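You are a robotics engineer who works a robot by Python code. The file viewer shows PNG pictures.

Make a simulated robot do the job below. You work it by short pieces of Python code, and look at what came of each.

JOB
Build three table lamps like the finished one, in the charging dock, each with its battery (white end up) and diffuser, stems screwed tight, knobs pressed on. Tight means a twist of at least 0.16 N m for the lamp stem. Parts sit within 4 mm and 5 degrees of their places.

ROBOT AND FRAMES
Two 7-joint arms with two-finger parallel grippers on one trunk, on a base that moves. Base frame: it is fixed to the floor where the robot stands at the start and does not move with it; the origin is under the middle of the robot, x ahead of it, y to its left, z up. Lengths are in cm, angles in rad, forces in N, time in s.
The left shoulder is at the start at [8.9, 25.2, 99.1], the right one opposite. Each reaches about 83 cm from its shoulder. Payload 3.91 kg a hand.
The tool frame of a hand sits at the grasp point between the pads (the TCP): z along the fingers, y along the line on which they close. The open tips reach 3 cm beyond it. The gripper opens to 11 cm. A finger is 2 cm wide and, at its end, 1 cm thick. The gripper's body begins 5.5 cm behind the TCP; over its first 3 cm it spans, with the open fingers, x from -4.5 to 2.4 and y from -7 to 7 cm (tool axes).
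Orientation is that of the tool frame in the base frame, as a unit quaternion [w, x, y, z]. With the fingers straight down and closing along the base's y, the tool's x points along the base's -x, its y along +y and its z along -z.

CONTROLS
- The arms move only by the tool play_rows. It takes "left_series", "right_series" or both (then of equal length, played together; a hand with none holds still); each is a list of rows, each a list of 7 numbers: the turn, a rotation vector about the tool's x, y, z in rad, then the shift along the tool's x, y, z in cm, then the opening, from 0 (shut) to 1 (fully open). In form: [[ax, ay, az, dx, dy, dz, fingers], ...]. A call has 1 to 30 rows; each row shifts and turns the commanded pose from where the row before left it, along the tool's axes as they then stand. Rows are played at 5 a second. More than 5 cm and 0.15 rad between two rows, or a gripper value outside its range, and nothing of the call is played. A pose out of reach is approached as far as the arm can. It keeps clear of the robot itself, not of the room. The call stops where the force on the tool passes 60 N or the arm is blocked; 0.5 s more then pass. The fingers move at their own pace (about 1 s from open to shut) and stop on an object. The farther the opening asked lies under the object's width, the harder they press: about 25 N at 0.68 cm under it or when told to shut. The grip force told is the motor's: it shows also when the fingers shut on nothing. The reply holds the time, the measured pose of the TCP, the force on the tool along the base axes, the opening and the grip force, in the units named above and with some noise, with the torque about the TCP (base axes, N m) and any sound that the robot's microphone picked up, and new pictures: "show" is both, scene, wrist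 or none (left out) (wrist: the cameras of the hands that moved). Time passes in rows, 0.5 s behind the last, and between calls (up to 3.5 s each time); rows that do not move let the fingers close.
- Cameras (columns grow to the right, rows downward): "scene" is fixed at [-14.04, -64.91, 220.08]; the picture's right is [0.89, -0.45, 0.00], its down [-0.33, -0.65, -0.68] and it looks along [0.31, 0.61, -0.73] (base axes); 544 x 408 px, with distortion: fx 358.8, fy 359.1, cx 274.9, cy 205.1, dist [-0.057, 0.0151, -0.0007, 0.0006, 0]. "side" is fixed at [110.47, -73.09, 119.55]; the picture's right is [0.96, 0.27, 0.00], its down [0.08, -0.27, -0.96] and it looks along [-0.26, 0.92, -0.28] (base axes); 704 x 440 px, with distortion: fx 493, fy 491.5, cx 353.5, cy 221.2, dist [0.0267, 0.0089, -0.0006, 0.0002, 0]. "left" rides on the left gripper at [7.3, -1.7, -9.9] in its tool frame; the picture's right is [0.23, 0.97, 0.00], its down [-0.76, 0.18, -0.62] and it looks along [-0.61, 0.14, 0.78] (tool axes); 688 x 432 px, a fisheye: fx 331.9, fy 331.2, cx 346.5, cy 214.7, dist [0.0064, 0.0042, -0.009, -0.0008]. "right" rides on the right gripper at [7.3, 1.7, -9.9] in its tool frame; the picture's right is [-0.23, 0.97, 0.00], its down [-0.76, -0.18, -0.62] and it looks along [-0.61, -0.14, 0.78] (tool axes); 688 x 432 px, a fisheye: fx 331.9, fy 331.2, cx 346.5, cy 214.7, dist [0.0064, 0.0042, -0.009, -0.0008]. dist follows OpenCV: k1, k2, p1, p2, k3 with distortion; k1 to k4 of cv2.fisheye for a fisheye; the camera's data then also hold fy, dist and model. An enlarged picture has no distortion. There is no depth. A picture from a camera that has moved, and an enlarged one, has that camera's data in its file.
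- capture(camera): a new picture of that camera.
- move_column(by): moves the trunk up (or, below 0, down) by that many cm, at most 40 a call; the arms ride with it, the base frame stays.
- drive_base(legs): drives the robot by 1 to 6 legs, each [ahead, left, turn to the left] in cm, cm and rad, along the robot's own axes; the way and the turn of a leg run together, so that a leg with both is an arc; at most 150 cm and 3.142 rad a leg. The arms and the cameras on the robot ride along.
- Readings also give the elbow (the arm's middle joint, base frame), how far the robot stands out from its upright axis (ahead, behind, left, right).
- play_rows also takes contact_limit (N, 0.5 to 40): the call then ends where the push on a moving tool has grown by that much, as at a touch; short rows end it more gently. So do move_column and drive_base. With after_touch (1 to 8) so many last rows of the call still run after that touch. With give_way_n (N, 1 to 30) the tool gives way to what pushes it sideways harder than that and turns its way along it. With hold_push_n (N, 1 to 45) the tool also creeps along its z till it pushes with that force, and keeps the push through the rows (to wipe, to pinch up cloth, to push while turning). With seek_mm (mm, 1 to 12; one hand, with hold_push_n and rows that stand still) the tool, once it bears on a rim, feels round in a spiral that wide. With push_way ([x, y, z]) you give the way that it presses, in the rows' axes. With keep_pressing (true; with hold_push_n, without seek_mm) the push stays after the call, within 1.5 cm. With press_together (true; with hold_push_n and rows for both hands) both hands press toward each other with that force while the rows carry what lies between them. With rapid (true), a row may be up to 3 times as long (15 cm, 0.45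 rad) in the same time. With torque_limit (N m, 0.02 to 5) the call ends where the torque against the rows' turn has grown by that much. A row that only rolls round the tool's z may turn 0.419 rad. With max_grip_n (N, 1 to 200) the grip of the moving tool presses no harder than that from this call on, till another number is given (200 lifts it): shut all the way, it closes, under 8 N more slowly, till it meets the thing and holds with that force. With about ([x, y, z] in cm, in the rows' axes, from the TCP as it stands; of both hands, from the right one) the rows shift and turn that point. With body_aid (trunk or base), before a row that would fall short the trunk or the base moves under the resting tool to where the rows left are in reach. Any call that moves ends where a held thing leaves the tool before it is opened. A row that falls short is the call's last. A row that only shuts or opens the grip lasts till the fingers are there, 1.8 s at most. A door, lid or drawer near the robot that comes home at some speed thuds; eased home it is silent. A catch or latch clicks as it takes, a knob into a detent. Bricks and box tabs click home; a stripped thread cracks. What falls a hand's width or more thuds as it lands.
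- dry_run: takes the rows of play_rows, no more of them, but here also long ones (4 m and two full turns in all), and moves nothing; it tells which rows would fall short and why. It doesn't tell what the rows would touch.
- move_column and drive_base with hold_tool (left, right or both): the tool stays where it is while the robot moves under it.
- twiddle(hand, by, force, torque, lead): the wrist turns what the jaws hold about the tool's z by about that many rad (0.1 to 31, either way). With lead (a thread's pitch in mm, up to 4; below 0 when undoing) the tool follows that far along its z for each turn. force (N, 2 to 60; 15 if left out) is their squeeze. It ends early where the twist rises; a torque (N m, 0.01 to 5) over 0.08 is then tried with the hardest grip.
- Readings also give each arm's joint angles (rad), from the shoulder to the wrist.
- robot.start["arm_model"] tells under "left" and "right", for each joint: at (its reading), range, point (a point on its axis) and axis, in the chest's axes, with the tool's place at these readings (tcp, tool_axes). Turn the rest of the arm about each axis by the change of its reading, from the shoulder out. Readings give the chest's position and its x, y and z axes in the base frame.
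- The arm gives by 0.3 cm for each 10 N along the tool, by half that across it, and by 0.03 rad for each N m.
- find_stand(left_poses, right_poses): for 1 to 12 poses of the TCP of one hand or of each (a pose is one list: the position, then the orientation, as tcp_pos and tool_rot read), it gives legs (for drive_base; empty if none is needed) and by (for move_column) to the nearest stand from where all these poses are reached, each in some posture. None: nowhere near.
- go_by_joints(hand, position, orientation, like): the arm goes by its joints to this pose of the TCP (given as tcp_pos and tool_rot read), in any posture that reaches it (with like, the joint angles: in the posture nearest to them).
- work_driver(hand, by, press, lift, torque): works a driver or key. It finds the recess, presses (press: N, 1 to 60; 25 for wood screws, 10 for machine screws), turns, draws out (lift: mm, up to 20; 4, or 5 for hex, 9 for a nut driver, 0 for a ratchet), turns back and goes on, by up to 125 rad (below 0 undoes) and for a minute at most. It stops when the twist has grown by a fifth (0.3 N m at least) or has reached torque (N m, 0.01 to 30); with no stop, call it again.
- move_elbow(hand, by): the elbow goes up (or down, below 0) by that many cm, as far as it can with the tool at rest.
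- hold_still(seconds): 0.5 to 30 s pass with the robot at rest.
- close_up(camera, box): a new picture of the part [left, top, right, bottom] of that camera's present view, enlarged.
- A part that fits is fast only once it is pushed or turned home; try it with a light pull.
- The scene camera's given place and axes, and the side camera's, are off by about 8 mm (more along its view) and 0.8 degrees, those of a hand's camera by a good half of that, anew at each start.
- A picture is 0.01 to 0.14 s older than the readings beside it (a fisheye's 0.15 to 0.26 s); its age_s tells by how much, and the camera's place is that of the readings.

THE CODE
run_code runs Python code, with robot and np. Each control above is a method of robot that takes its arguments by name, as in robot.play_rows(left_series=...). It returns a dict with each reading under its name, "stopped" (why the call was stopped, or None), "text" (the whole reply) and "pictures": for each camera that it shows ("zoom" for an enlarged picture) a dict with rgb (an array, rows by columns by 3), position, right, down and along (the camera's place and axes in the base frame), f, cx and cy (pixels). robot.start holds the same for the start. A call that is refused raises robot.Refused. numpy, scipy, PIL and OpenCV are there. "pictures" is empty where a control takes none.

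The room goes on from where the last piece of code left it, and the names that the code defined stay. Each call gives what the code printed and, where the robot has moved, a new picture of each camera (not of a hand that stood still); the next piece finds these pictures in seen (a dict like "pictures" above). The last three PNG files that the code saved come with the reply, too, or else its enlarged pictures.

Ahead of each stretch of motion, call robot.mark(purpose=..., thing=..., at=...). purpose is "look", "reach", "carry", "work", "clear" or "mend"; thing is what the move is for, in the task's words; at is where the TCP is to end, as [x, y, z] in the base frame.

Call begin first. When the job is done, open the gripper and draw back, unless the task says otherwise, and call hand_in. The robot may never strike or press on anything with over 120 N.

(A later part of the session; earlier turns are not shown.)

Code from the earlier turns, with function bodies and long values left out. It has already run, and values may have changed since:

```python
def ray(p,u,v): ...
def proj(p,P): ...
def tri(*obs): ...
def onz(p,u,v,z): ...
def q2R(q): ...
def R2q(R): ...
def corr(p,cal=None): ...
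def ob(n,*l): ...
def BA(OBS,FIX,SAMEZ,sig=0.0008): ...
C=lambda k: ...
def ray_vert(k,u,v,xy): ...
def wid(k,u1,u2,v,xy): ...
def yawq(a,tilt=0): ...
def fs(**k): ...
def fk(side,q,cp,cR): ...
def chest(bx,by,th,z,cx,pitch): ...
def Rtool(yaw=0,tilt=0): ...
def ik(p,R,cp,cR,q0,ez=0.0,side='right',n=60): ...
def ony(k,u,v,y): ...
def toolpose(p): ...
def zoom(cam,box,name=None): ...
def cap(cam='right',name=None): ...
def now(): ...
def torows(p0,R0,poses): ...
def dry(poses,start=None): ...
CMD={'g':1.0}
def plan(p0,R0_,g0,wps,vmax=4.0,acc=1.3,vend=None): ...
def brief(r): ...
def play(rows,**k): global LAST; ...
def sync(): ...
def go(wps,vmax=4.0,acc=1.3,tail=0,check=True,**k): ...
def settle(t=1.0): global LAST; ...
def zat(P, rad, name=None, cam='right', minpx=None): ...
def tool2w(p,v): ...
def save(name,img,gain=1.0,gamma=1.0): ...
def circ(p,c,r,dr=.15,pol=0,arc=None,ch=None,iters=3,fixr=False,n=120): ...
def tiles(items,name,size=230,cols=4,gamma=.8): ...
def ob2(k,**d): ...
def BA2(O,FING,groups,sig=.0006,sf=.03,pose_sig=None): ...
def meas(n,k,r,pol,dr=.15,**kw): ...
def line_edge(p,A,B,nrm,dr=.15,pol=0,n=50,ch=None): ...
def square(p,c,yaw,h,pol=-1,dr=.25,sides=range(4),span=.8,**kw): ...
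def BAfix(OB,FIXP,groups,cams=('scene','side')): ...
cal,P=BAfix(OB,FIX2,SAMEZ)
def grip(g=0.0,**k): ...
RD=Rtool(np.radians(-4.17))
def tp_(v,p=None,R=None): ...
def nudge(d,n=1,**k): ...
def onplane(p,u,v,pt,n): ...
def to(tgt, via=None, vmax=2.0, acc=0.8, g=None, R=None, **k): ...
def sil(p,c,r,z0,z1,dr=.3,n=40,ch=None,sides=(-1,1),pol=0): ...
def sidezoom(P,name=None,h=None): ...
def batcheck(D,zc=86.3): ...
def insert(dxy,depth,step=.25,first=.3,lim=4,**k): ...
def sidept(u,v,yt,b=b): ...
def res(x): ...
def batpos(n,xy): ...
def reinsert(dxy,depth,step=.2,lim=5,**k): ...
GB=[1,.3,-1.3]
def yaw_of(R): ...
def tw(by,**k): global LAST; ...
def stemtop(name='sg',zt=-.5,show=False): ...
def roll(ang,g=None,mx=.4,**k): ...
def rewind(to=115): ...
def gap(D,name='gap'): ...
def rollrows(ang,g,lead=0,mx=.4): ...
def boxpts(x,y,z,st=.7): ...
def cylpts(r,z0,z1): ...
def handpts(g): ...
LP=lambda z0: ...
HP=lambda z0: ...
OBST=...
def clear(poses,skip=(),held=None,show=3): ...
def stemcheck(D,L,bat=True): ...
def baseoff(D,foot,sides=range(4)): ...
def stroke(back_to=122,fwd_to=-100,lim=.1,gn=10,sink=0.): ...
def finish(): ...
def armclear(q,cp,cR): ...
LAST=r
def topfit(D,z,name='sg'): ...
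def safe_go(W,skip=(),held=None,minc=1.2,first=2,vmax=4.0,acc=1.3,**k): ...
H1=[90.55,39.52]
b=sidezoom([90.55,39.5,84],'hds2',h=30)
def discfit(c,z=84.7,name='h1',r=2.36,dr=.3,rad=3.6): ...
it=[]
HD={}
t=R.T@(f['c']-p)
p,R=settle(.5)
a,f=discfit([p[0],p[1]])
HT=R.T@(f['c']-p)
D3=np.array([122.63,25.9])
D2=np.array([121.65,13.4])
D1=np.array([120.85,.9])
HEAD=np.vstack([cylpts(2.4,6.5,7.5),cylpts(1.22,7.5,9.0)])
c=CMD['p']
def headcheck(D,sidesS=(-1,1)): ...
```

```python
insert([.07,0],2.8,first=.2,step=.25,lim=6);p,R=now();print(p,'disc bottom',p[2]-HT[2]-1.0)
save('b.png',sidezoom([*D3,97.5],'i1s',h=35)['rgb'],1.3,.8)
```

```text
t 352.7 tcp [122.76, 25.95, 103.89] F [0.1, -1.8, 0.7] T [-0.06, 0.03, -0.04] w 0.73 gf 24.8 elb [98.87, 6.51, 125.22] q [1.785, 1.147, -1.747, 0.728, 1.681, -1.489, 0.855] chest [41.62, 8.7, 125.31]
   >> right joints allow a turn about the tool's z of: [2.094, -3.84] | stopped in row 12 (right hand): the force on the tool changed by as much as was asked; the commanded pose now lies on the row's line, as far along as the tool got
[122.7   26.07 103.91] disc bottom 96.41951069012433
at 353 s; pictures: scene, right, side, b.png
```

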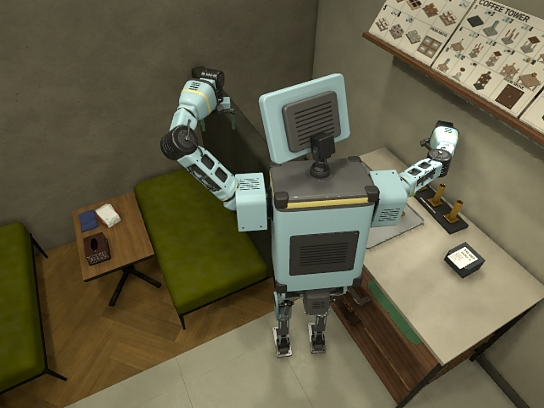

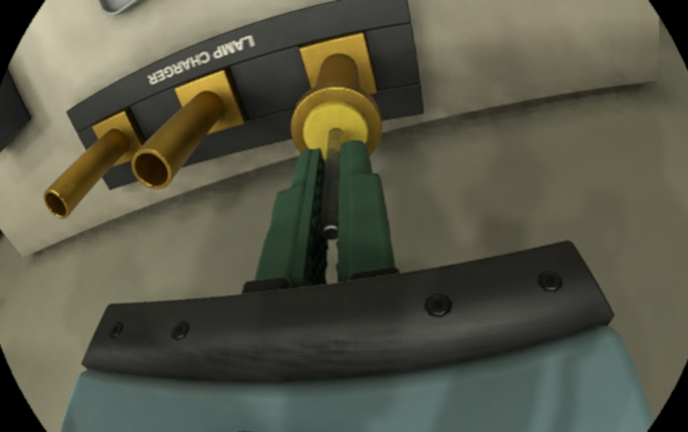

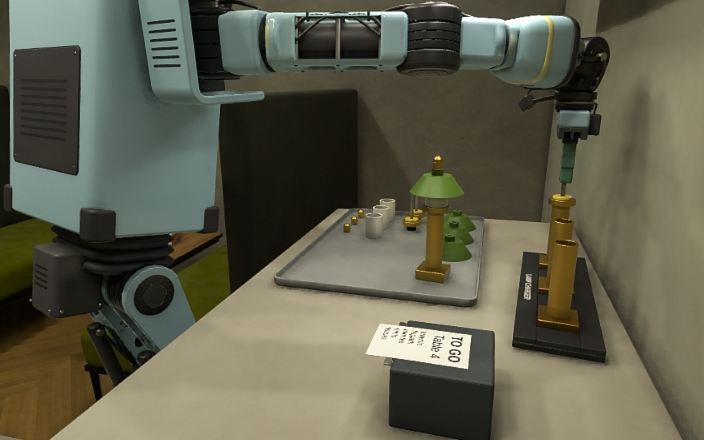

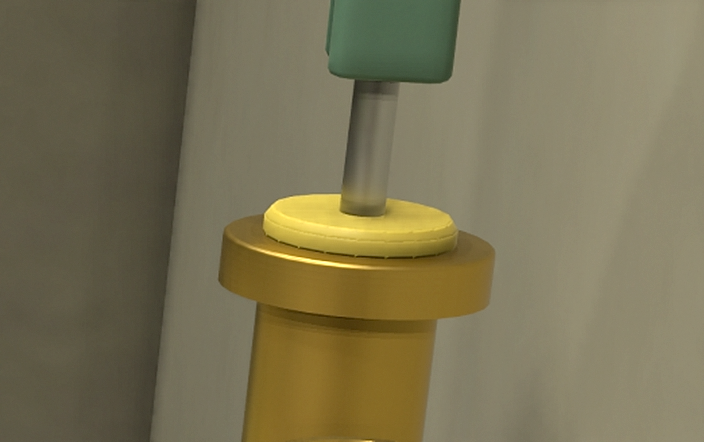

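```python
LH=[(82,4),(85,4),(85.01,1.6),(96.4,1.6),(96.41,2.4),(97.9,2.4),(97.91,.4),(105.5,.4)]
def fetch_head(n,D,Ln,extra=[]):
    global HT
    OBST[Ln]=(D,LH)
    robot.mark(purpose='clear',thing='light head',at=[D[0]-3,D[1],106])
    grip(.25);c=CMD['p'];h=HD[n]
    robot.mark(purpose='reach',thing='light head',at=[*h,91.3])
    safe_go([(c+[-3,.2,2.2],RD,.25)]+extra+[([h[0]+2,h[1]-1.5,100.5],),([*h,96.8],)],skip=[f'hd{n}'],minc=.8)
    p,R=settle(.5);a,f=discfit(h);h=f['c'][:2];assert f['frac']>.6
    to([h[0]-.08,h[1],91.3],via=[[h[0]-.08,h[1],94.5]]);p,R=now()
    a,f=discfit(h);t=R.T@(f['c']-p);print('in tool',t)
    assert abs(t[1])<.3 and abs(t[0])<.35
    grip(0,max_grip_n=200);p,R=now();assert .6<LAST['right_gripper_width']<.9
    HT=np.array([t[0],0,t[2]]);del OBST[f'hd{n}']
def carry_head(D,via):
    c=CMD['p'];HEAD=np.vstack([cylpts(2.4,HT[2],HT[2]+1),cylpts(1.22,HT[2]+1,HT[2]+2.5)]);zt=96.45+.85+2.5+HT[2]
    robot.mark(purpose='carry',thing='light head',at=[*D,zt-2.3])
    safe_go([([c[0],c[1],95],)]+via+[([D[0]-1,D[1]+.6,zt+2.7],),([D[0]+HT[0],D[1],zt],)],held=(.07,HEAD),minc=.5)
    settle(.7)
fetch_head(2,D3,'L3',extra=[([104,39,106],)])
carry_head(D2,[([96,44,104],),([110,30,111],),([116,19,111],)])
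headcheck(D2,sidesS=(1,))
```

```text
t 353.2 tcp [122.92, 26.16, 103.77] F [-0.2, 0.2, 0.4] T [0.03, -0.03, -0.04] w 2.73 gf 0.1 elb [99.16, 7.06, 125.04] q [1.782, 1.143, -1.747, 0.721, 1.682, -1.487, 0.852] chest [41.64, 8.73, 125.31]
   >> right joints allow a turn about the tool's z of: [2.094, -3.84]
clear [('L3', 3.8, [117, 27, 106]), ('hd3', 5.2, [90, 48, 97]), ('wall', 9.0, [117, 27, 106])]
rows 15 arm clear 10.5
t 356.5 tcp [90.57, 47.61, 96.57] F [0.5, -0.3, 0.0] T [0.03, 0.01, 0.03] w 2.73 gf 0.0 elb [95.12, 18.01, 122.61] q [1.679, 0.784, -1.756, 1.388, 1.562, -1.34, 1.89] chest [41.64, 8.72, 125.32]
   >> right joints allow a turn about the tool's z of: [1.047, -4.887]
at [90.67 47.62 96.51] err [ 0.21  0.03 -0.29] rot err [-0.25 -0.17  0.22] F [-0.1, -0.2, -0.2] w 2.73
disc [90.44 47.65 84.7 ] 2.349 0.8666666666666667
t 358.5 tcp [90.21, 47.52, 91.49] F [-0.2, 0.0, 0.0] T [-0.01, 0.02, 0.01] w 2.73 gf 0.0 elb [94.34, 18.69, 120.77] q [1.606, 0.749, -1.792, 1.339, 1.536, -1.243, 1.888] chest [41.64, 8.76, 125.29]
   >> right joints allow a turn about the tool's z of: [1.047, -4.887]
disc [90.23 47.68 84.7 ] 2.357 0.6333333333333333
in tool [-0.02  0.19  6.67]
t 359.3 tcp [90.21, 47.5, 91.49] F [0.0, -1.5, 0.4] T [-0.03, 0.03, 0.03] w 0.71 gf 25.0 elb [94.34, 18.69, 120.77] q [1.606, 0.749, -1.792, 1.34, 1.536, -1.243, 1.888] chest [41.65, 8.74, 125.29]
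   >> right joints allow a turn about the tool's z of: [1.047, -4.887]
clear [('L2', 0.6, [122, 13, 106]), ('df2', 4.4, [91, 47, 98]), ('wall', 4.9, [122, 13, 106]), ('hd3', 5.5, [91, 47, 98])]
rows 19 arm clear 8.6
t 363.4 tcp [121.96, 13.41, 106.46] F [0.4, 0.4, -0.1] T [0.02, -0.01, 0.01] w 0.71 gf 24.9 elb [98.35, -6.66, 125.11] q [1.813, 1.543, -1.63, 1.134, 1.562, -1.58, 0.871] chest [41.63, 8.68, 125.36]
   >> right joints allow a turn about the tool's z of: [2.094, -3.84]
at [121.86  13.46 106.34] err [ 0.23  0.06 -0.13] rot err [-0.29 -0.21  0.12] F [-0.4, -0.1, -0.6] w 0.71
hand: model [121.9   13.42  99.67] disc [122.04  13.38  98.67] 0.82 led [122.09  13.37  99.67] 1.708 0.8 base [121.71  13.33  84.9 ] 2.78 0.87
side: plug [0.34 0.19] 1.348 disc [0.12 0.13] 2.685 stem [0.11 0.12] 1.565
at 364 s; pictures: scene, right, side, t.png, a.png, b.png
```

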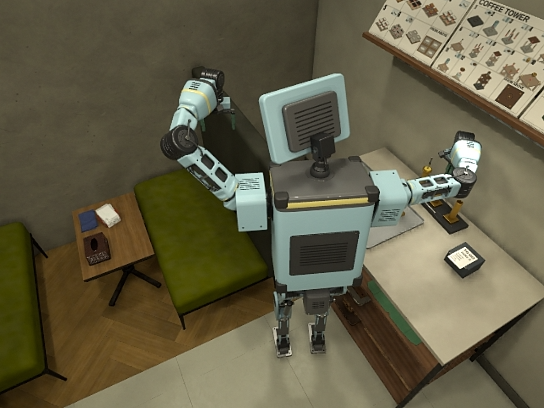

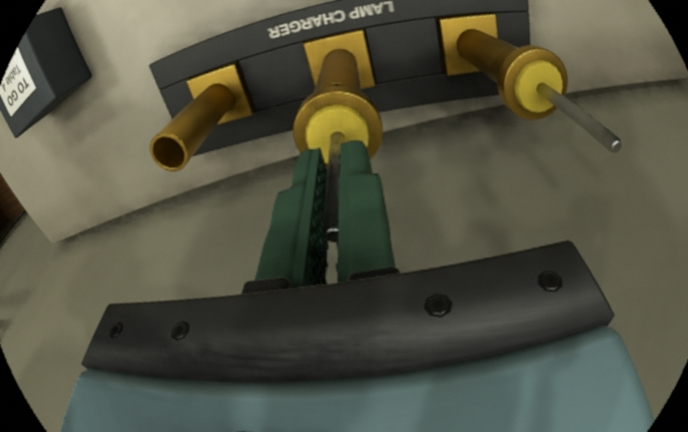

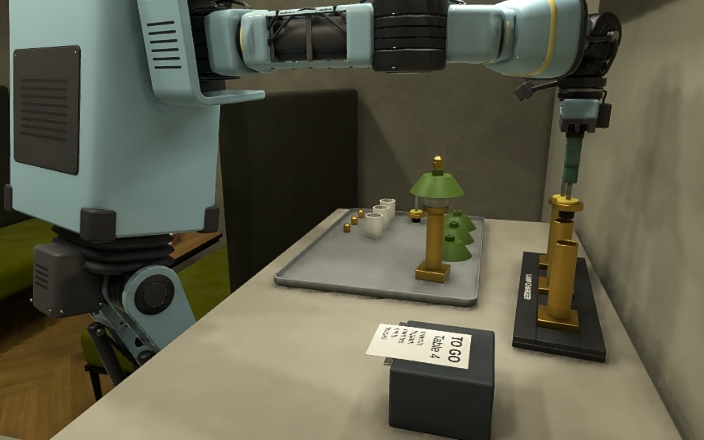

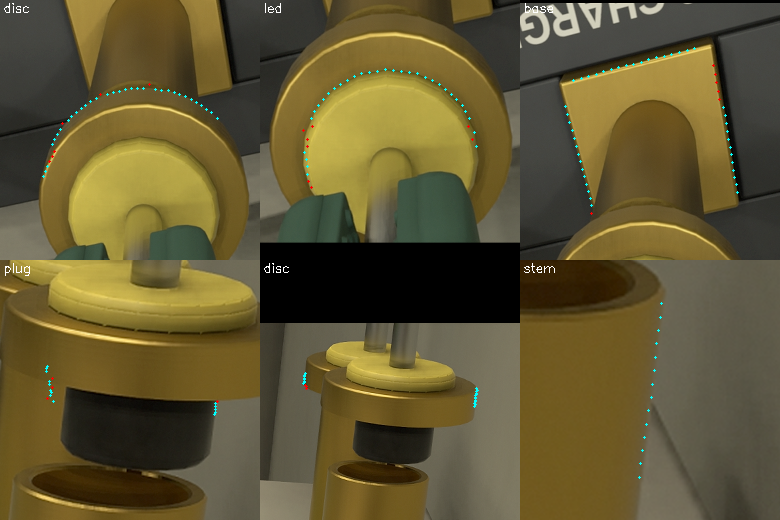

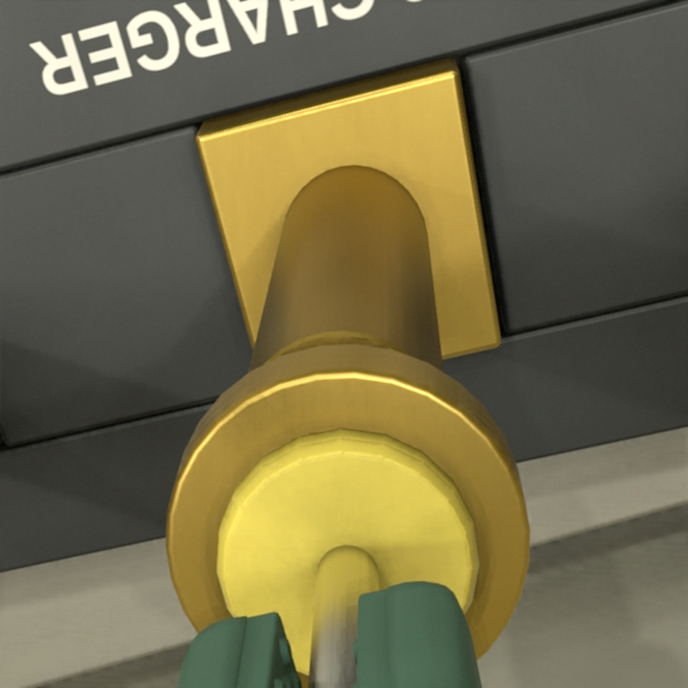

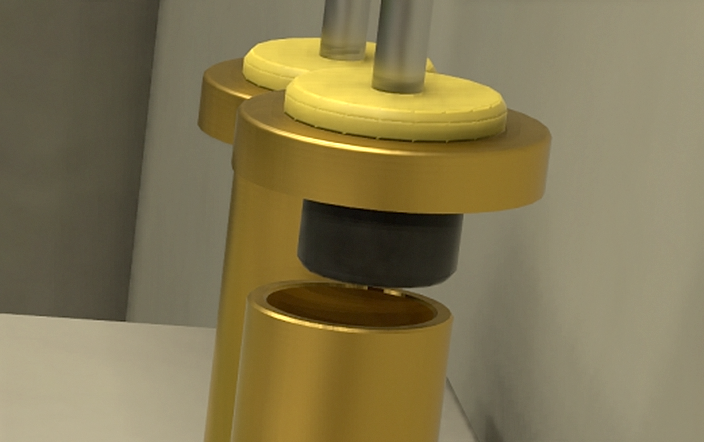

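```python
def headcheck(D):
    p,R=now();ct=p+R@[HT[0],0,HT[2]];zb=ct[2]-2.5
    a=zat([*D,94],5,'i1');b=sidezoom([*D,97.5],'i1s',h=35)
    fd=circ(a,ct-[0,0,1.0],2.37,dr=.25,pol=0,arc=(115,245),fixr=True)
    g=square(a,[*D,84.9],np.radians(-5),2.76,sides=[1,2,3],span=.8,dr=.3,ch=GB)
    n=np.array([.99,-.13]);o=(fd['c'][:2]-D)@n
    sp=sil(b,D+n*o,1.235,zb+.15,zb+.65,dr=.25,pol=1);ss=sil(b,D+n*((g['c'][:2]-D)@n),1.585,94.3,95.9,dr=.25,pol=-1,ch=GB,sides=(1,))
    print('hand: disc',fd['c'],round(fd['frac'],2),'base',g['c'],round(g['frac'],2),'d',(g['c']-fd['c'])[:2])
    print('side: d',round(ss['lat'].mean()-sp['lat'].mean()+(sp['c']-D)@(sp['n']-ss['n'])+D@(sp['n']-ss['n']),3),round(sp['r'],3))
    tiles([(a,fd,'disc'),(a,g,'base'),(b,sp,'plug'),(b,ss,'stem')],'t.png');save('b.png',b['rgb'],1.3,.8)
nudge([-.31,-.02,-.3],n=2);settle(.5);headcheck(D2)
```

```text
t 364.8 tcp [121.7, 13.37, 106.08] F [0.4, 0.6, -0.3] T [0.04, -0.01, -0.01] w 0.71 gf 25.2 elb [98.08, -6.88, 125.04] q [1.806, 1.552, -1.634, 1.157, 1.566, -1.569, 0.885] chest [41.63, 8.68, 125.36]
   >> right joints allow a turn about the tool's z of: [2.094, -3.84]
at [121.55  13.41 105.97] err [ 0.23  0.03 -0.2 ] rot err [-0.21 -0.27  0.22] F [-0.7, 0.0, -0.2] w 0.71
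hand: disc [121.74  13.34  98.31] 0.84 base [121.66  13.36  84.9 ] 0.87 d [-0.08  0.03]
side: d -0.1 1.23
at 365 s; pictures: scene, right, side, t.png, b.png
```

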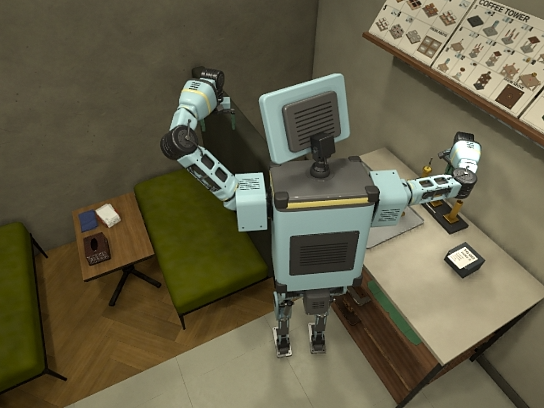

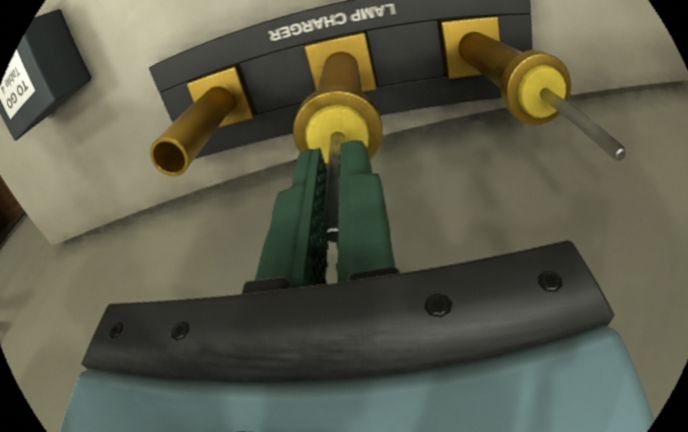

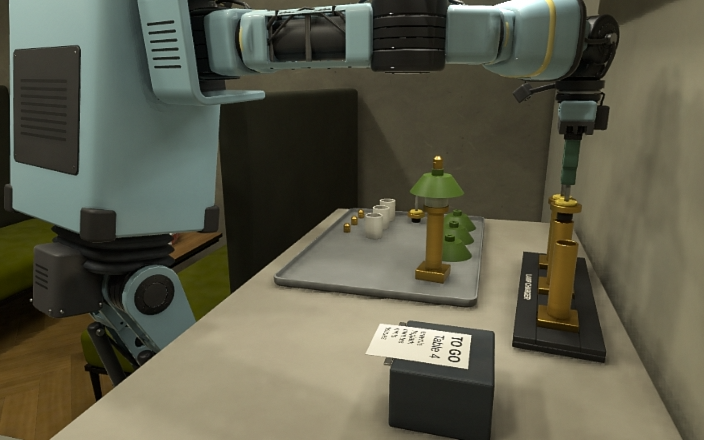

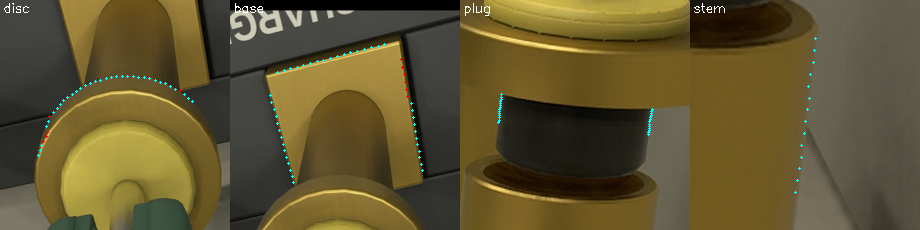

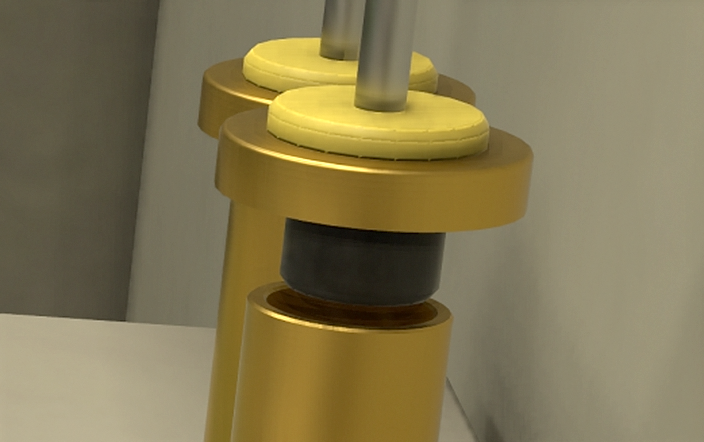

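```python
insert([-.1,0.0],2.3,first=.1,step=.25,lim=6);p,R=now();print(p,'disc bottom',p[2]-HT[2]-1.0)
save('b.png',sidezoom([*D2,97.5],'i1s',h=35)['rgb'],1.3,.8)
```

```text
t 368.1 tcp [121.42, 13.46, 104.09] F [0.4, -1.2, -0.9] T [-0.03, -0.04, 0.03] w 0.71 gf 25.3 elb [98.25, -6.58, 124.95] q [1.763, 1.552, -1.653, 1.166, 1.588, -1.513, 0.892] chest [41.68, 8.67, 125.31]
   >> right joints allow a turn about the tool's z of: [2.094, -3.84] | stopped in row 10 (right hand): the force on the tool changed by as much as was asked; the commanded pose now lies on the row's line, as far along as the tool got
[121.47  13.44 104.22] disc bottom 96.55688006434403
at 368 s; pictures: scene, right, side, b.png
```

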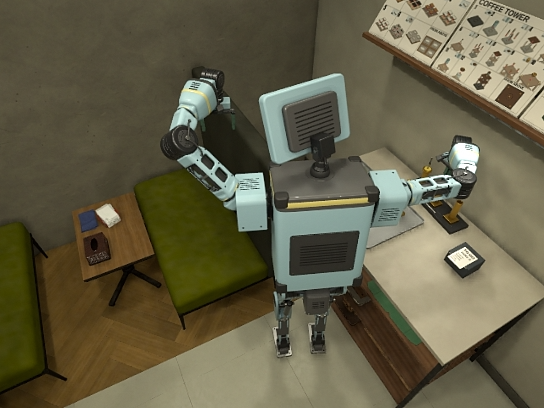

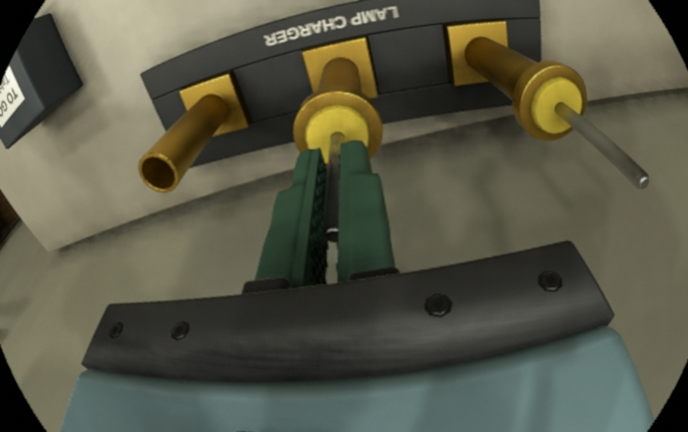

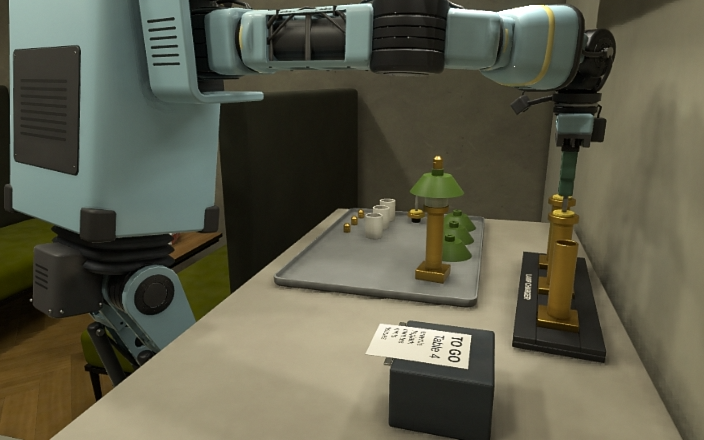

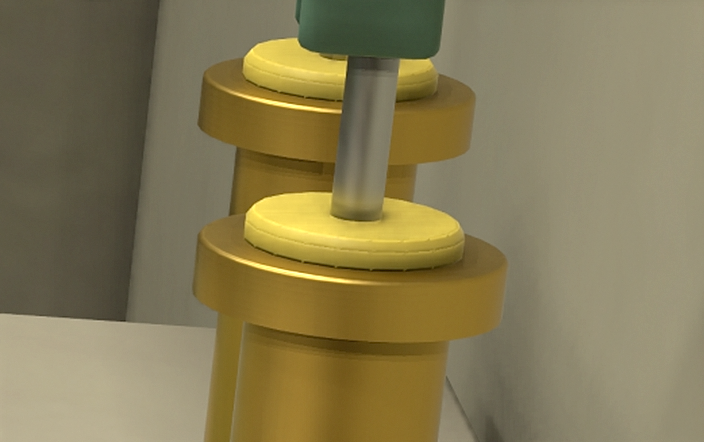

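```python
CMD['p']=CMD['p']+[.15,0,0]
fetch_head(3,D2,'L2',extra=[([113,24,109],),([102,43,106],)])
carry_head(D1,[([96,50,104],),([109,30,111],),([114,10,111.5],)])
headcheck(D1)
```

```text
t 368.6 tcp [121.41, 13.48, 104.09] F [-0.1, 0.6, 0.1] T [0.03, -0.01, -0.01] w 2.71 gf 0.1 elb [98.25, -6.58, 124.95] q [1.763, 1.553, -1.653, 1.166, 1.588, -1.511, 0.892] chest [41.68, 8.68, 125.32]
   >> right joints allow a turn about the tool's z of: [2.094, -3.84]
clear [('L2', 3.8, [117, 15, 108]), ('L3', 7.4, [114, 23, 109]), ('wall', 10.0, [117, 15, 108])]
rows 18 arm clear 11.8
t 372.5 tcp [90.33, 55.59, 96.5] F [-0.8, -0.6, -0.7] T [-0.01, 0.0, -0.02] w 2.71 gf 0.0 elb [88.8, 25.49, 120.25] q [1.6, 0.497, -1.607, 0.913, 1.529, -1.417, 1.702] chest [41.68, 8.68, 125.32]
   >> right joints allow a turn about the tool's z of: [1.222, -4.712]
at [90.34 55.54 96.47] err [-0.08 -0.09 -0.33] rot err [-0.18 -0.34  0.12] F [0.4, 0.4, -0.7] w 2.71
disc [90.35 55.56 84.7 ] 2.38 0.875
t 374.5 tcp [90.54, 55.55, 91.22] F [0.9, -0.1, -0.4] T [0.03, 0.0, -0.01] w 2.71 gf 0.1 elb [87.77, 25.78, 117.76] q [1.511, 0.452, -1.599, 0.819, 1.499, -1.339, 1.656] chest [41.68, 8.68, 125.32]
   >> right joints allow a turn about the tool's z of: [1.222, -4.538]
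disc [90.26 55.68 84.7 ] 2.364 0.675
in tool [0.15 0.1  6.66]
t 375.3 tcp [90.54, 55.55, 91.22] F [-0.7, -0.9, 0.6] T [-0.03, -0.01, 0.04] w 0.74 gf 24.8 elb [87.77, 25.78, 117.76] q [1.511, 0.452, -1.599, 0.819, 1.499, -1.339, 1.656] chest [41.68, 8.68, 125.32]
   >> right joints allow a turn about the tool's z of: [1.222, -4.538]
clear [('L1', 0.6, [121, 1, 106]), ('df3', 4.7, [91, 55, 98]), ('wall', 5.5, [121, 1, 106]), ('L2', 5.6, [113, 12, 111])]
rows 23 arm clear 11.5
t 380.4 tcp [120.91, 0.87, 106.46] F [-0.1, -0.3, 0.2] T [0.0, 0.0, 0.02] w 0.74 gf 24.9 elb [94.78, -15.51, 124.42] q [1.862, 1.82, -1.644, 1.264, 1.52, -1.609, 0.721] chest [41.65, 8.54, 125.57]
   >> right joints allow a turn about the tool's z of: [2.269, -3.665]
at [120.98   0.89 106.22] err [-0.02 -0.01 -0.24] rot err [-0.18 -0.13  0.2 ] F [-0.4, -0.7, 0.0] w 0.74
hand: disc [120.88   0.83  98.56] 0.78 base [120.72   0.92  84.9 ] 0.87 d [-0.16  0.09]
side: d -0.127 1.223
at 381 s; pictures: scene, right, side, t.png, b.png
```

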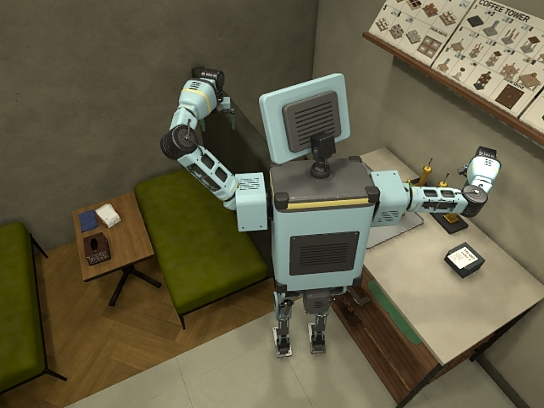

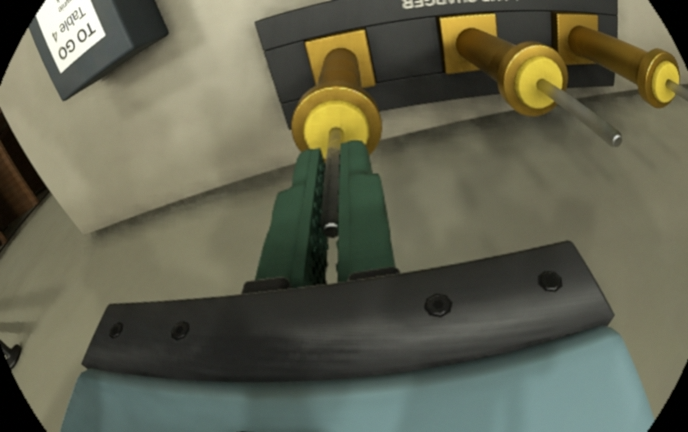

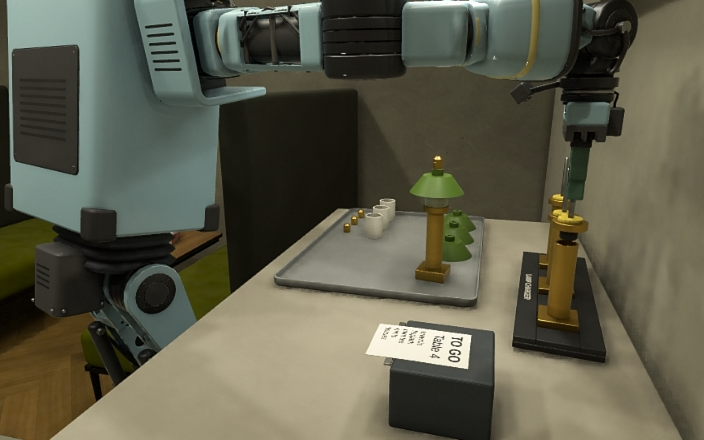

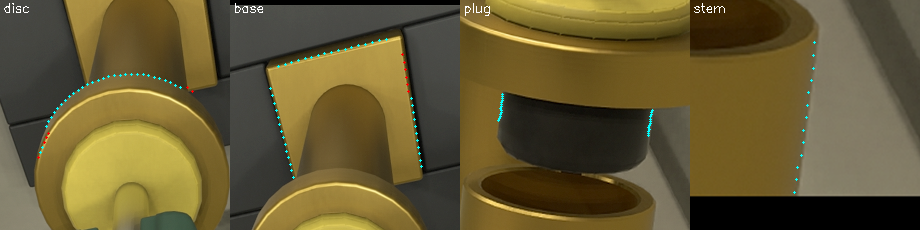

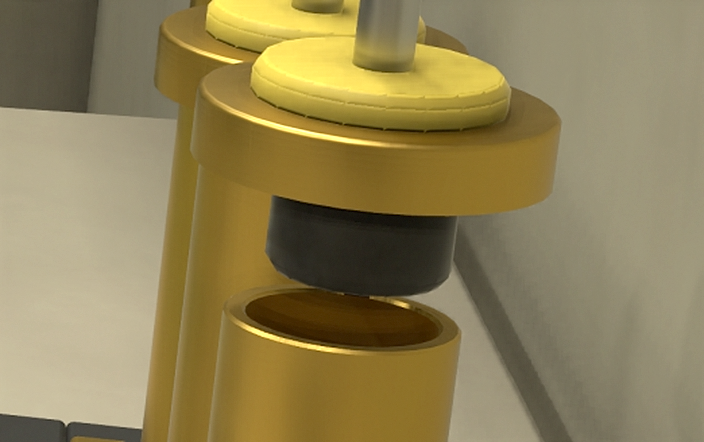

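```python
insert([-.1,0.05],2.7,first=.15,step=.25,lim=6);p,R=now();print(p,'disc bottom',p[2]-HT[2]-1.0)
save('b.png',sidezoom([*D1,97.5],'i1s',h=35)['rgb'],1.3,.8)
```

```text
t 384.2 tcp [120.99, 0.99, 104.15] F [-0.9, -0.6, 0.1] T [-0.01, -0.01, -0.02] w 0.74 gf 25.4 elb [94.59, -15.53, 124.05] q [1.838, 1.82, -1.703, 1.265, 1.55, -1.532, 0.726] chest [41.64, 8.54, 125.57]
   >> right joints allow a turn about the tool's z of: [2.269, -3.665] | stopped in row 12 (right hand): the force on the tool changed by as much as was asked; the commanded pose now lies on the row's line, as far along as the tool got
[120.95   1.09 104.16] disc bottom 96.49086890123718
at 384 s; pictures: scene, right, side, b.png
```

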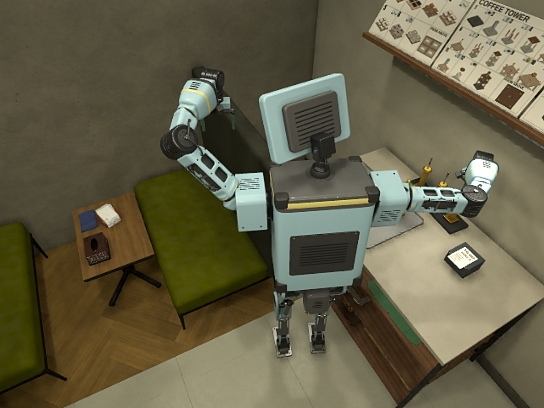

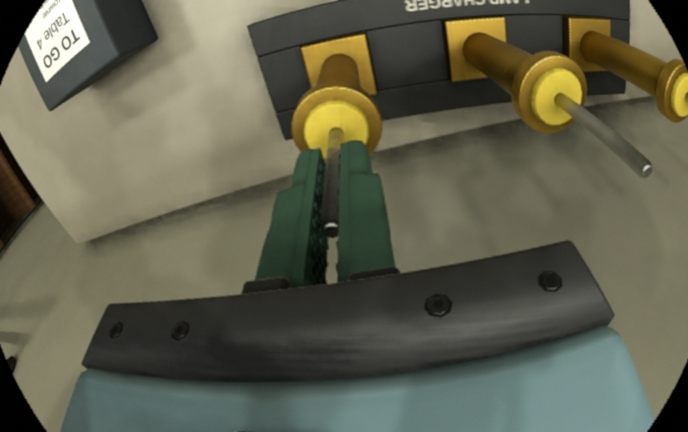

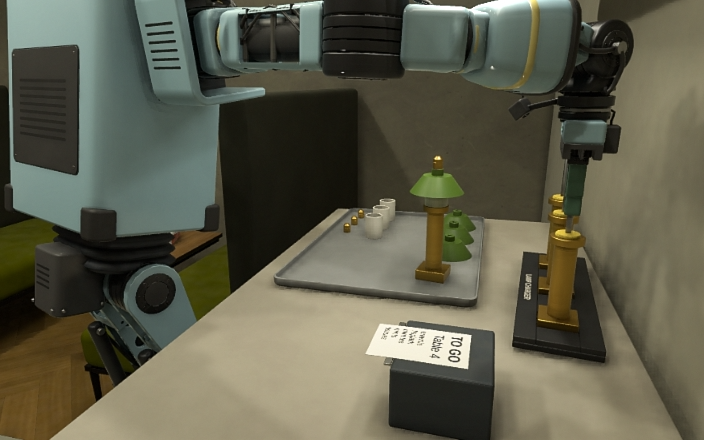

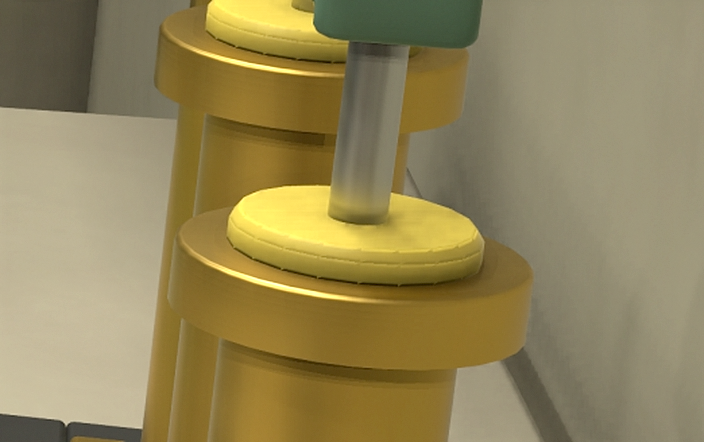

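```python
OBST['L1']=(D1,LH)
robot.mark(purpose='clear',thing='light head',at=[D1[0]-3,D1[1],106])
grip(.25);c=CMD['p'];DF={i:P[f'dif{i}'][:2].copy() for i in(1,2,3)};h=DF[1]
robot.mark(purpose='reach',thing='diffuser',at=[*h,87.3])
safe_go([(c+[-3,.2,2.5],RD,.25),([111,13,112],RD,.35),([98,30,108],RD,.52),([84.5,38,98],),([*h,92.2],)],skip=['df1'],minc=.8)
p,R=settle(.5)
def diffit(c,z=87.75,name='df',dr=.25):
    a=zat([*c[:2],z],3.2,name);f=circ(a,[*c[:2],z],1.82,dr=dr,pol=1);print('dif',f['c'],round(f['r'],3),round(f['frac'],2));return a,f
a,f=diffit(h);a2=zat([*h,82.2],3.2,'dff');f2=circ(a2,[*h,82.2],2.16,dr=.25,pol=0,arc=(110,250),fixr=True);print('foot',f2['c'],f2['frac'])
tiles([(a,f,'top'),(a2,f2,'foot')],'t.png',size=300)
```

```text
t 384.7 tcp [120.98, 1.0, 104.16] F [0.0, -0.3, -0.1] T [0.02, -0.03, -0.02] w 2.73 gf 0.0 elb [94.59, -15.53, 124.05] q [1.838, 1.82, -1.703, 1.267, 1.55, -1.532, 0.726] chest [41.65, 8.54, 125.57]
   >> right joints allow a turn about the tool's z of: [2.269, -3.665]
clear [('df2', 2.2, [83, 39, 92]), ('L1', 3.3, [116, 2, 108]), ('lamp', 3.4, [105, 22, 111]), ('kn1', 7.3, [83, 39, 92])]
rows 20 arm clear 7.1
t 389.1 tcp [82.42, 39.33, 91.71] F [0.6, -0.7, 0.8] T [-0.02, -0.01, 0.0] w 5.73 gf 0.1 elb [96.36, 13.59, 119.98] q [1.515, 0.906, -1.73, 1.82, 1.353, -1.299, 2.238] chest [41.64, 8.53, 125.58]
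   >> right joints allow a turn about the tool's z of: [0.698, -5.236]
at [82.45 39.32 91.84] err [-0.09 -0.12 -0.36] rot err [-0.32 -0.14  0.11] F [-0.1, 0.0, 0.3] w 5.73
dif [82.52 39.47 87.75] 1.856 0.83
foot [82.52 39.5  82.2 ] 0.9333333333333333
at 390 s; pictures: scene, right, side, t.png
```

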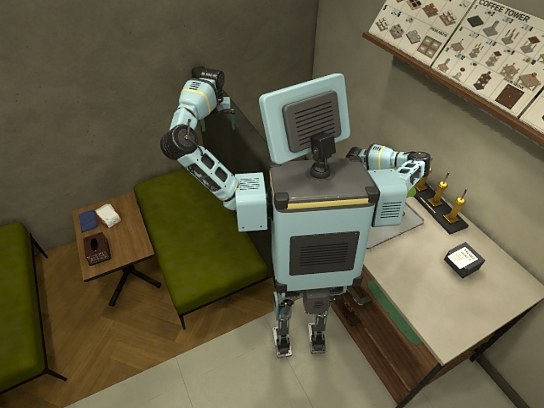

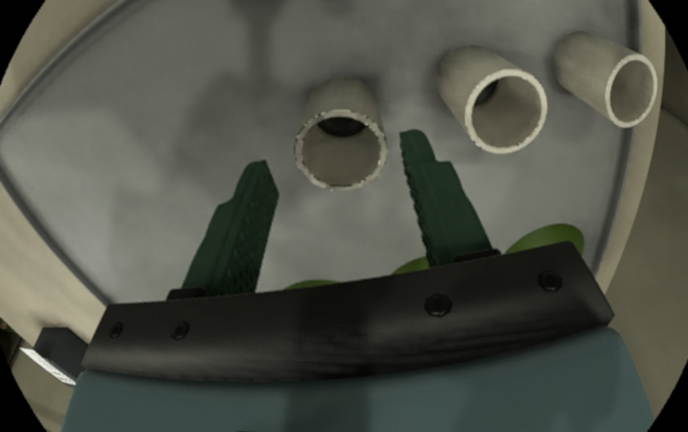

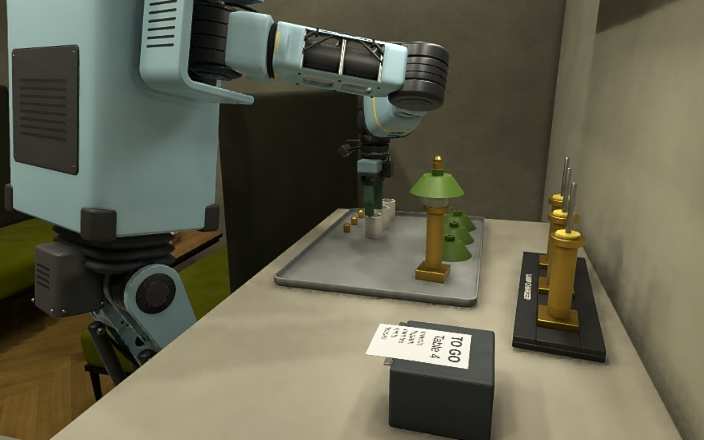

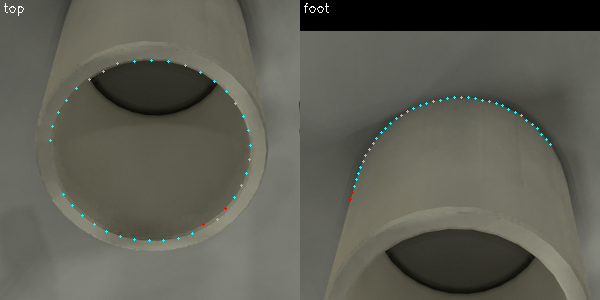

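```python
def pick_dif(n,h):
    global HT
    to([h[0]-.05,h[1],87.3],via=[[h[0]-.05,h[1],89.5]]);p,R=now();a,f=diffit(h);t=R.T@(f['c']-p);print('in tool',t)
    assert abs(t[1])<.35 and abs(t[0])<.4
    grip(0,max_grip_n=12);assert 4.0<LAST['right_gripper_width']<4.45
    HT=np.array([t[0],0,t[2]+5.55]);del OBST[f'df{n}']
def carry_dif(D,Ln,via):
    c=CMD['p'];HD_=cylpts(2.17,HT[2]-5.55,HT[2]);z0=106.9+HT[2];zt=98.75+HT[2];X=[D[0]+HT[0],D[1]]
    robot.mark(purpose='carry',thing='diffuser',at=[*D,97.45+HT[2]])
    safe_go([([c[0],c[1],92],)]+via+[([X[0]-2.5,X[1]+1,z0+.8],),([*X,z0+.2],),([*X,z0-3],),([*X,zt],)],held=(.39,HD_),minc=.7)
    settle(.7)
def difcheck(D):
    p,R=now();ft=p+R@HT;zb=ft[2]
    a=zat([*D,97.5],4.5,'i1');b=sidezoom([*D,98.5],'i1s',h=35)
    fb=circ(a,ft,2.16,dr=.25,pol=-1,arc=(115,245),fixr=True,ch=[-1,0,1.6])
    fd=circ(a,[*D,96.45],2.38,dr=.3,pol=-1,arc=(125,235),fixr=True,ch=GB)
    ft2=circ(a,ft+[0,0,5.55],1.84,dr=.2,pol=0,arc=(100,260))
    sp=sil(b,fb['c'],2.165,zb+.2,zb+1.0,dr=.3,pol=-1,sides=(1,));sd=sil(b,fd['c'],2.39,96.35,97.0,dr=.3,pol=-1,ch=GB,sides=(1,))
    n=sp['n'];print('hand: model',ft,'foot',fb['c'],round(fb['frac'],2),'disc',fd['c'],round(fd['frac'],2),'d',(fd['c']-fb['c'])[:2])
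    print('side: d',round(float((sd['c']-sp['c'])@n+sd['off'].mean()-sp['off'].mean()),3))
    tiles([(a,fb,'foot'),(a,fd,'disc'),(b,sp,'dif'),(b,sd,'disc')],'t.png');save('a.png',a['rgb'],1.3,.8);save('b.png',b['rgb'],1.3,.8)
pick_dif(1,f['c'][:2])
carry_dif(D3,'L3',[([90,38,104],),([108,32,112],)]);difcheck(D3)
```

```text
t 391.0 tcp [82.43, 39.28, 87.28] F [-0.3, -0.8, 0.4] T [-0.03, -0.01, 0.0] w 5.73 gf 0.2 elb [95.58, 13.98, 117.73] q [1.433, 0.869, -1.745, 1.752, 1.293, -1.225, 2.229] chest [41.65, 8.53, 125.58]
   >> right joints allow a turn about the tool's z of: [0.698, -5.236]
dif [82.42 39.44 87.75] 1.821 0.59
in tool [-0.08  0.15 -0.42]
t 392.4 tcp [82.43, 39.27, 87.27] F [0.0, -0.6, 0.9] T [0.03, 0.0, 0.0] w 4.11 gf 11.8 elb [95.58, 13.98, 117.73] q [1.433, 0.869, -1.745, 1.752, 1.293, -1.223, 2.229] chest [41.65, 8.54, 125.58]
   >> right joints allow a turn about the tool's z of: [0.698, -5.236]
clear [('L3', 0.8, [123, 26, 104]), ('df2', 3.7, [83, 40, 94]), ('wall', 4.0, [123, 26, 104]), ('L2', 6.4, [123, 26, 104])]
rows 20 arm clear 5.3
t 396.8 tcp [122.48, 25.89, 103.78] F [-0.5, 0.6, -0.8] T [0.01, 0.02, 0.04] w 4.11 gf 12.6 elb [98.91, 6.2, 124.17] q [1.679, 1.154, -1.569, 0.738, 1.587, -1.522, 0.86] chest [41.52, 8.48, 125.44]
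   >> right joints allow a turn about the tool's z of: [2.094, -3.84]
at [122.59  25.89 103.67] err [ 0.04 -0.01 -0.21] rot err [-0.27 -0.06  0.15] F [-0.3, 0.1, -0.8] w 4.11
hand: model [122.68  25.86  98.54] foot [122.73  25.83  98.54] 0.97 disc [122.95  25.77  96.45] 0.91 d [ 0.22 -0.06]
side: d 0.282
at 397 s; pictures: scene, right, side, t.png, a.png, b.png
```

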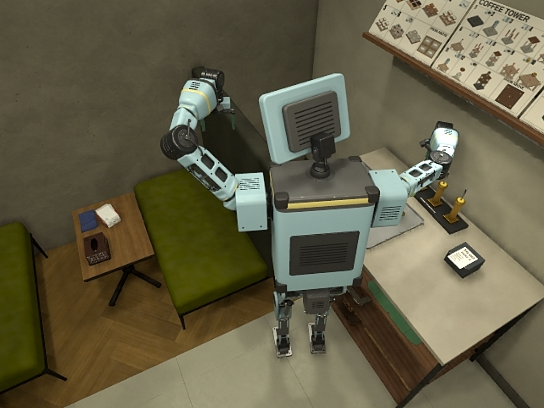

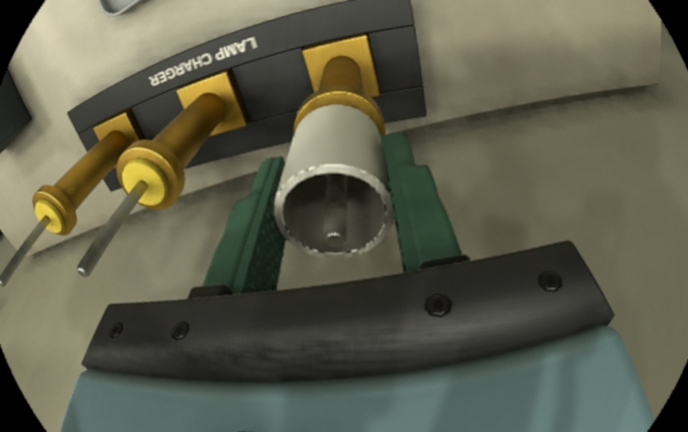

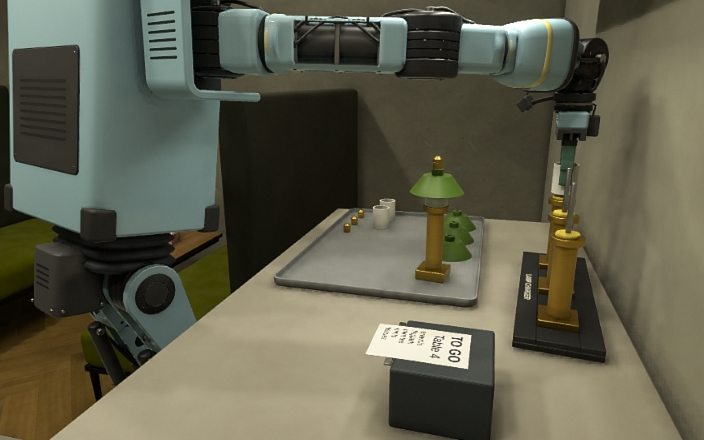

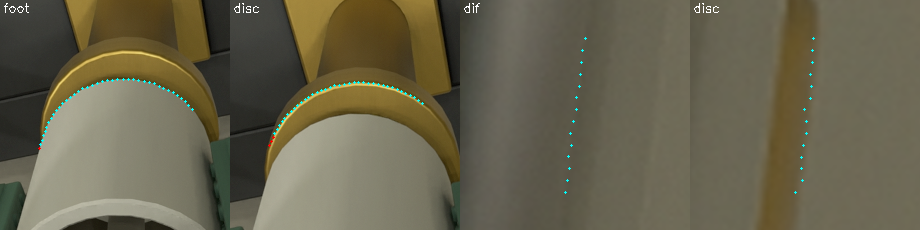

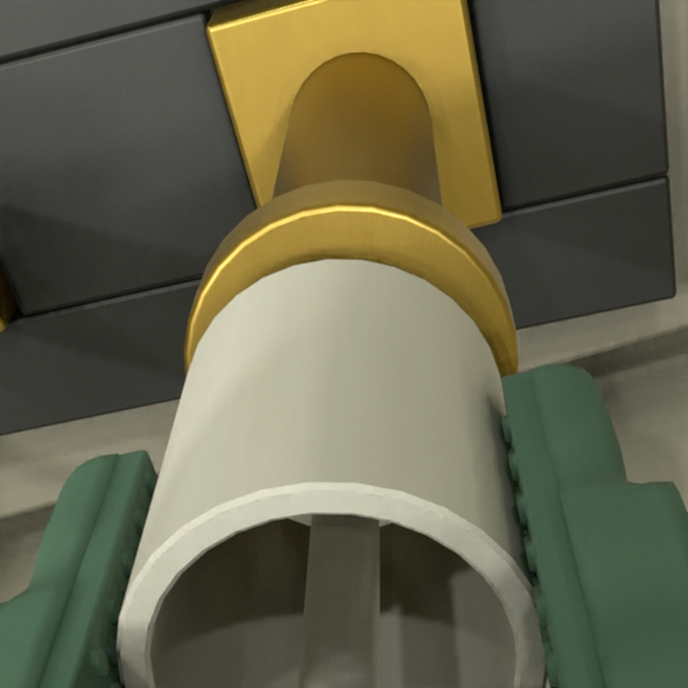

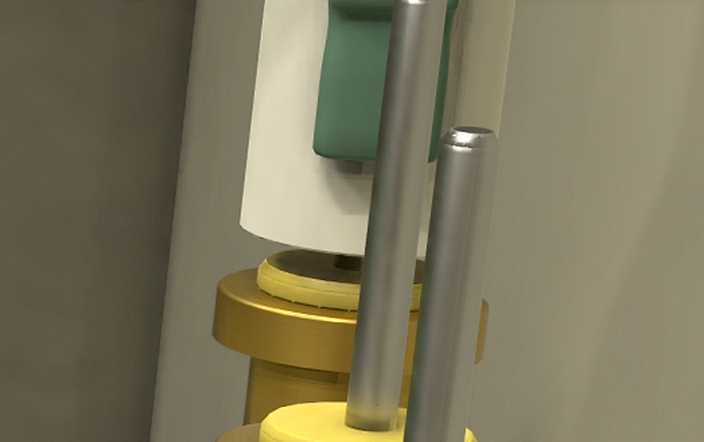

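```python
def difcheck(D):
    p,R=now();ft=p+R@HT;zb=ft[2]
    a=zat([*D,97.5],4.5,'i1');b=sidezoom([*D,98.5],'i1s',h=35)
    fb=circ(a,ft,2.16,dr=.25,pol=-1,arc=(115,245),fixr=True,ch=[-1,0,1.6])
    fd=circ(a,[*D,97.42],2.35,dr=.25,pol=-1,arc=(125,235),fixr=True,ch=[1,1,0])
    sp=sil(b,fb['c'],2.165,zb+.1,zb+1.0,dr=.3,pol=-1,sides=(-1,));sd=sil(b,fd['c'],2.39,96.35,97.0,dr=.3,pol=-1,ch=GB,sides=(-1,))
    n=sp['n'];d=(fd['c']-fb['c'])[:2];ds=float((sd['c']-sp['c'])@n+sd['off'].mean()-sp['off'].mean())
    print('hand: model',ft,'foot',fb['c'],round(fb['frac'],2),'disc',fd['c'],round(fd['frac'],2),'d',d,'side: d',round(ds,3))
    tiles([(a,fb,'foot'),(a,fd,'disc'),(b,sp,'dif'),(b,sd,'disc')],'t.png');save('b.png',b['rgb'],1.3,.8);return d,ds
d,ds=difcheck(D3)
```

```text
hand: model [122.68  25.86  98.54] foot [122.73  25.83  98.54] 0.97 disc [122.66  25.92  97.42] 1.0 d [-0.07  0.09] side: d -0.066
at 397 s; pictures: t.png, b.png
```

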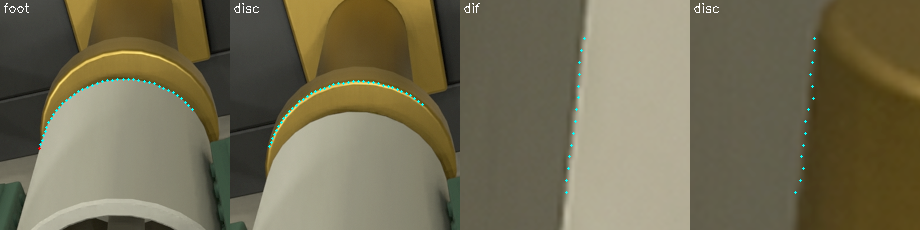

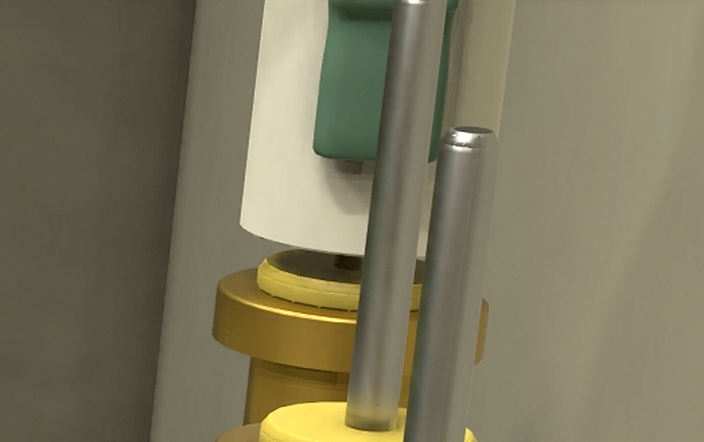

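```python
insert([-.04,0.05],1.5,first=.15,step=.22,lim=4);p,R=now();print(p,'foot z',p[2]-HT[2])
save('b.png',sidezoom([*D3,98.5],'i1s',h=35)['rgb'],1.3,.8)
```

```text
t 399.8 tcp [122.45, 26.04, 102.61] F [-0.5, -0.4, -1.2] T [0.02, 0.01, -0.02] w 4.11 gf 12.2 elb [98.96, 6.44, 123.67] q [1.649, 1.148, -1.562, 0.735, 1.593, -1.499, 0.864] chest [41.52, 8.49, 125.44]
   >> right joints allow a turn about the tool's z of: [2.094, -3.84] | stopped in row 8 (right hand): the force on the tool changed by as much as was asked; the commanded pose now lies on the row's line, as far along as the tool got
[122.5   26.03 102.5 ] foot z 97.36883611330306
at 400 s; pictures: scene, right, side, b.png
```

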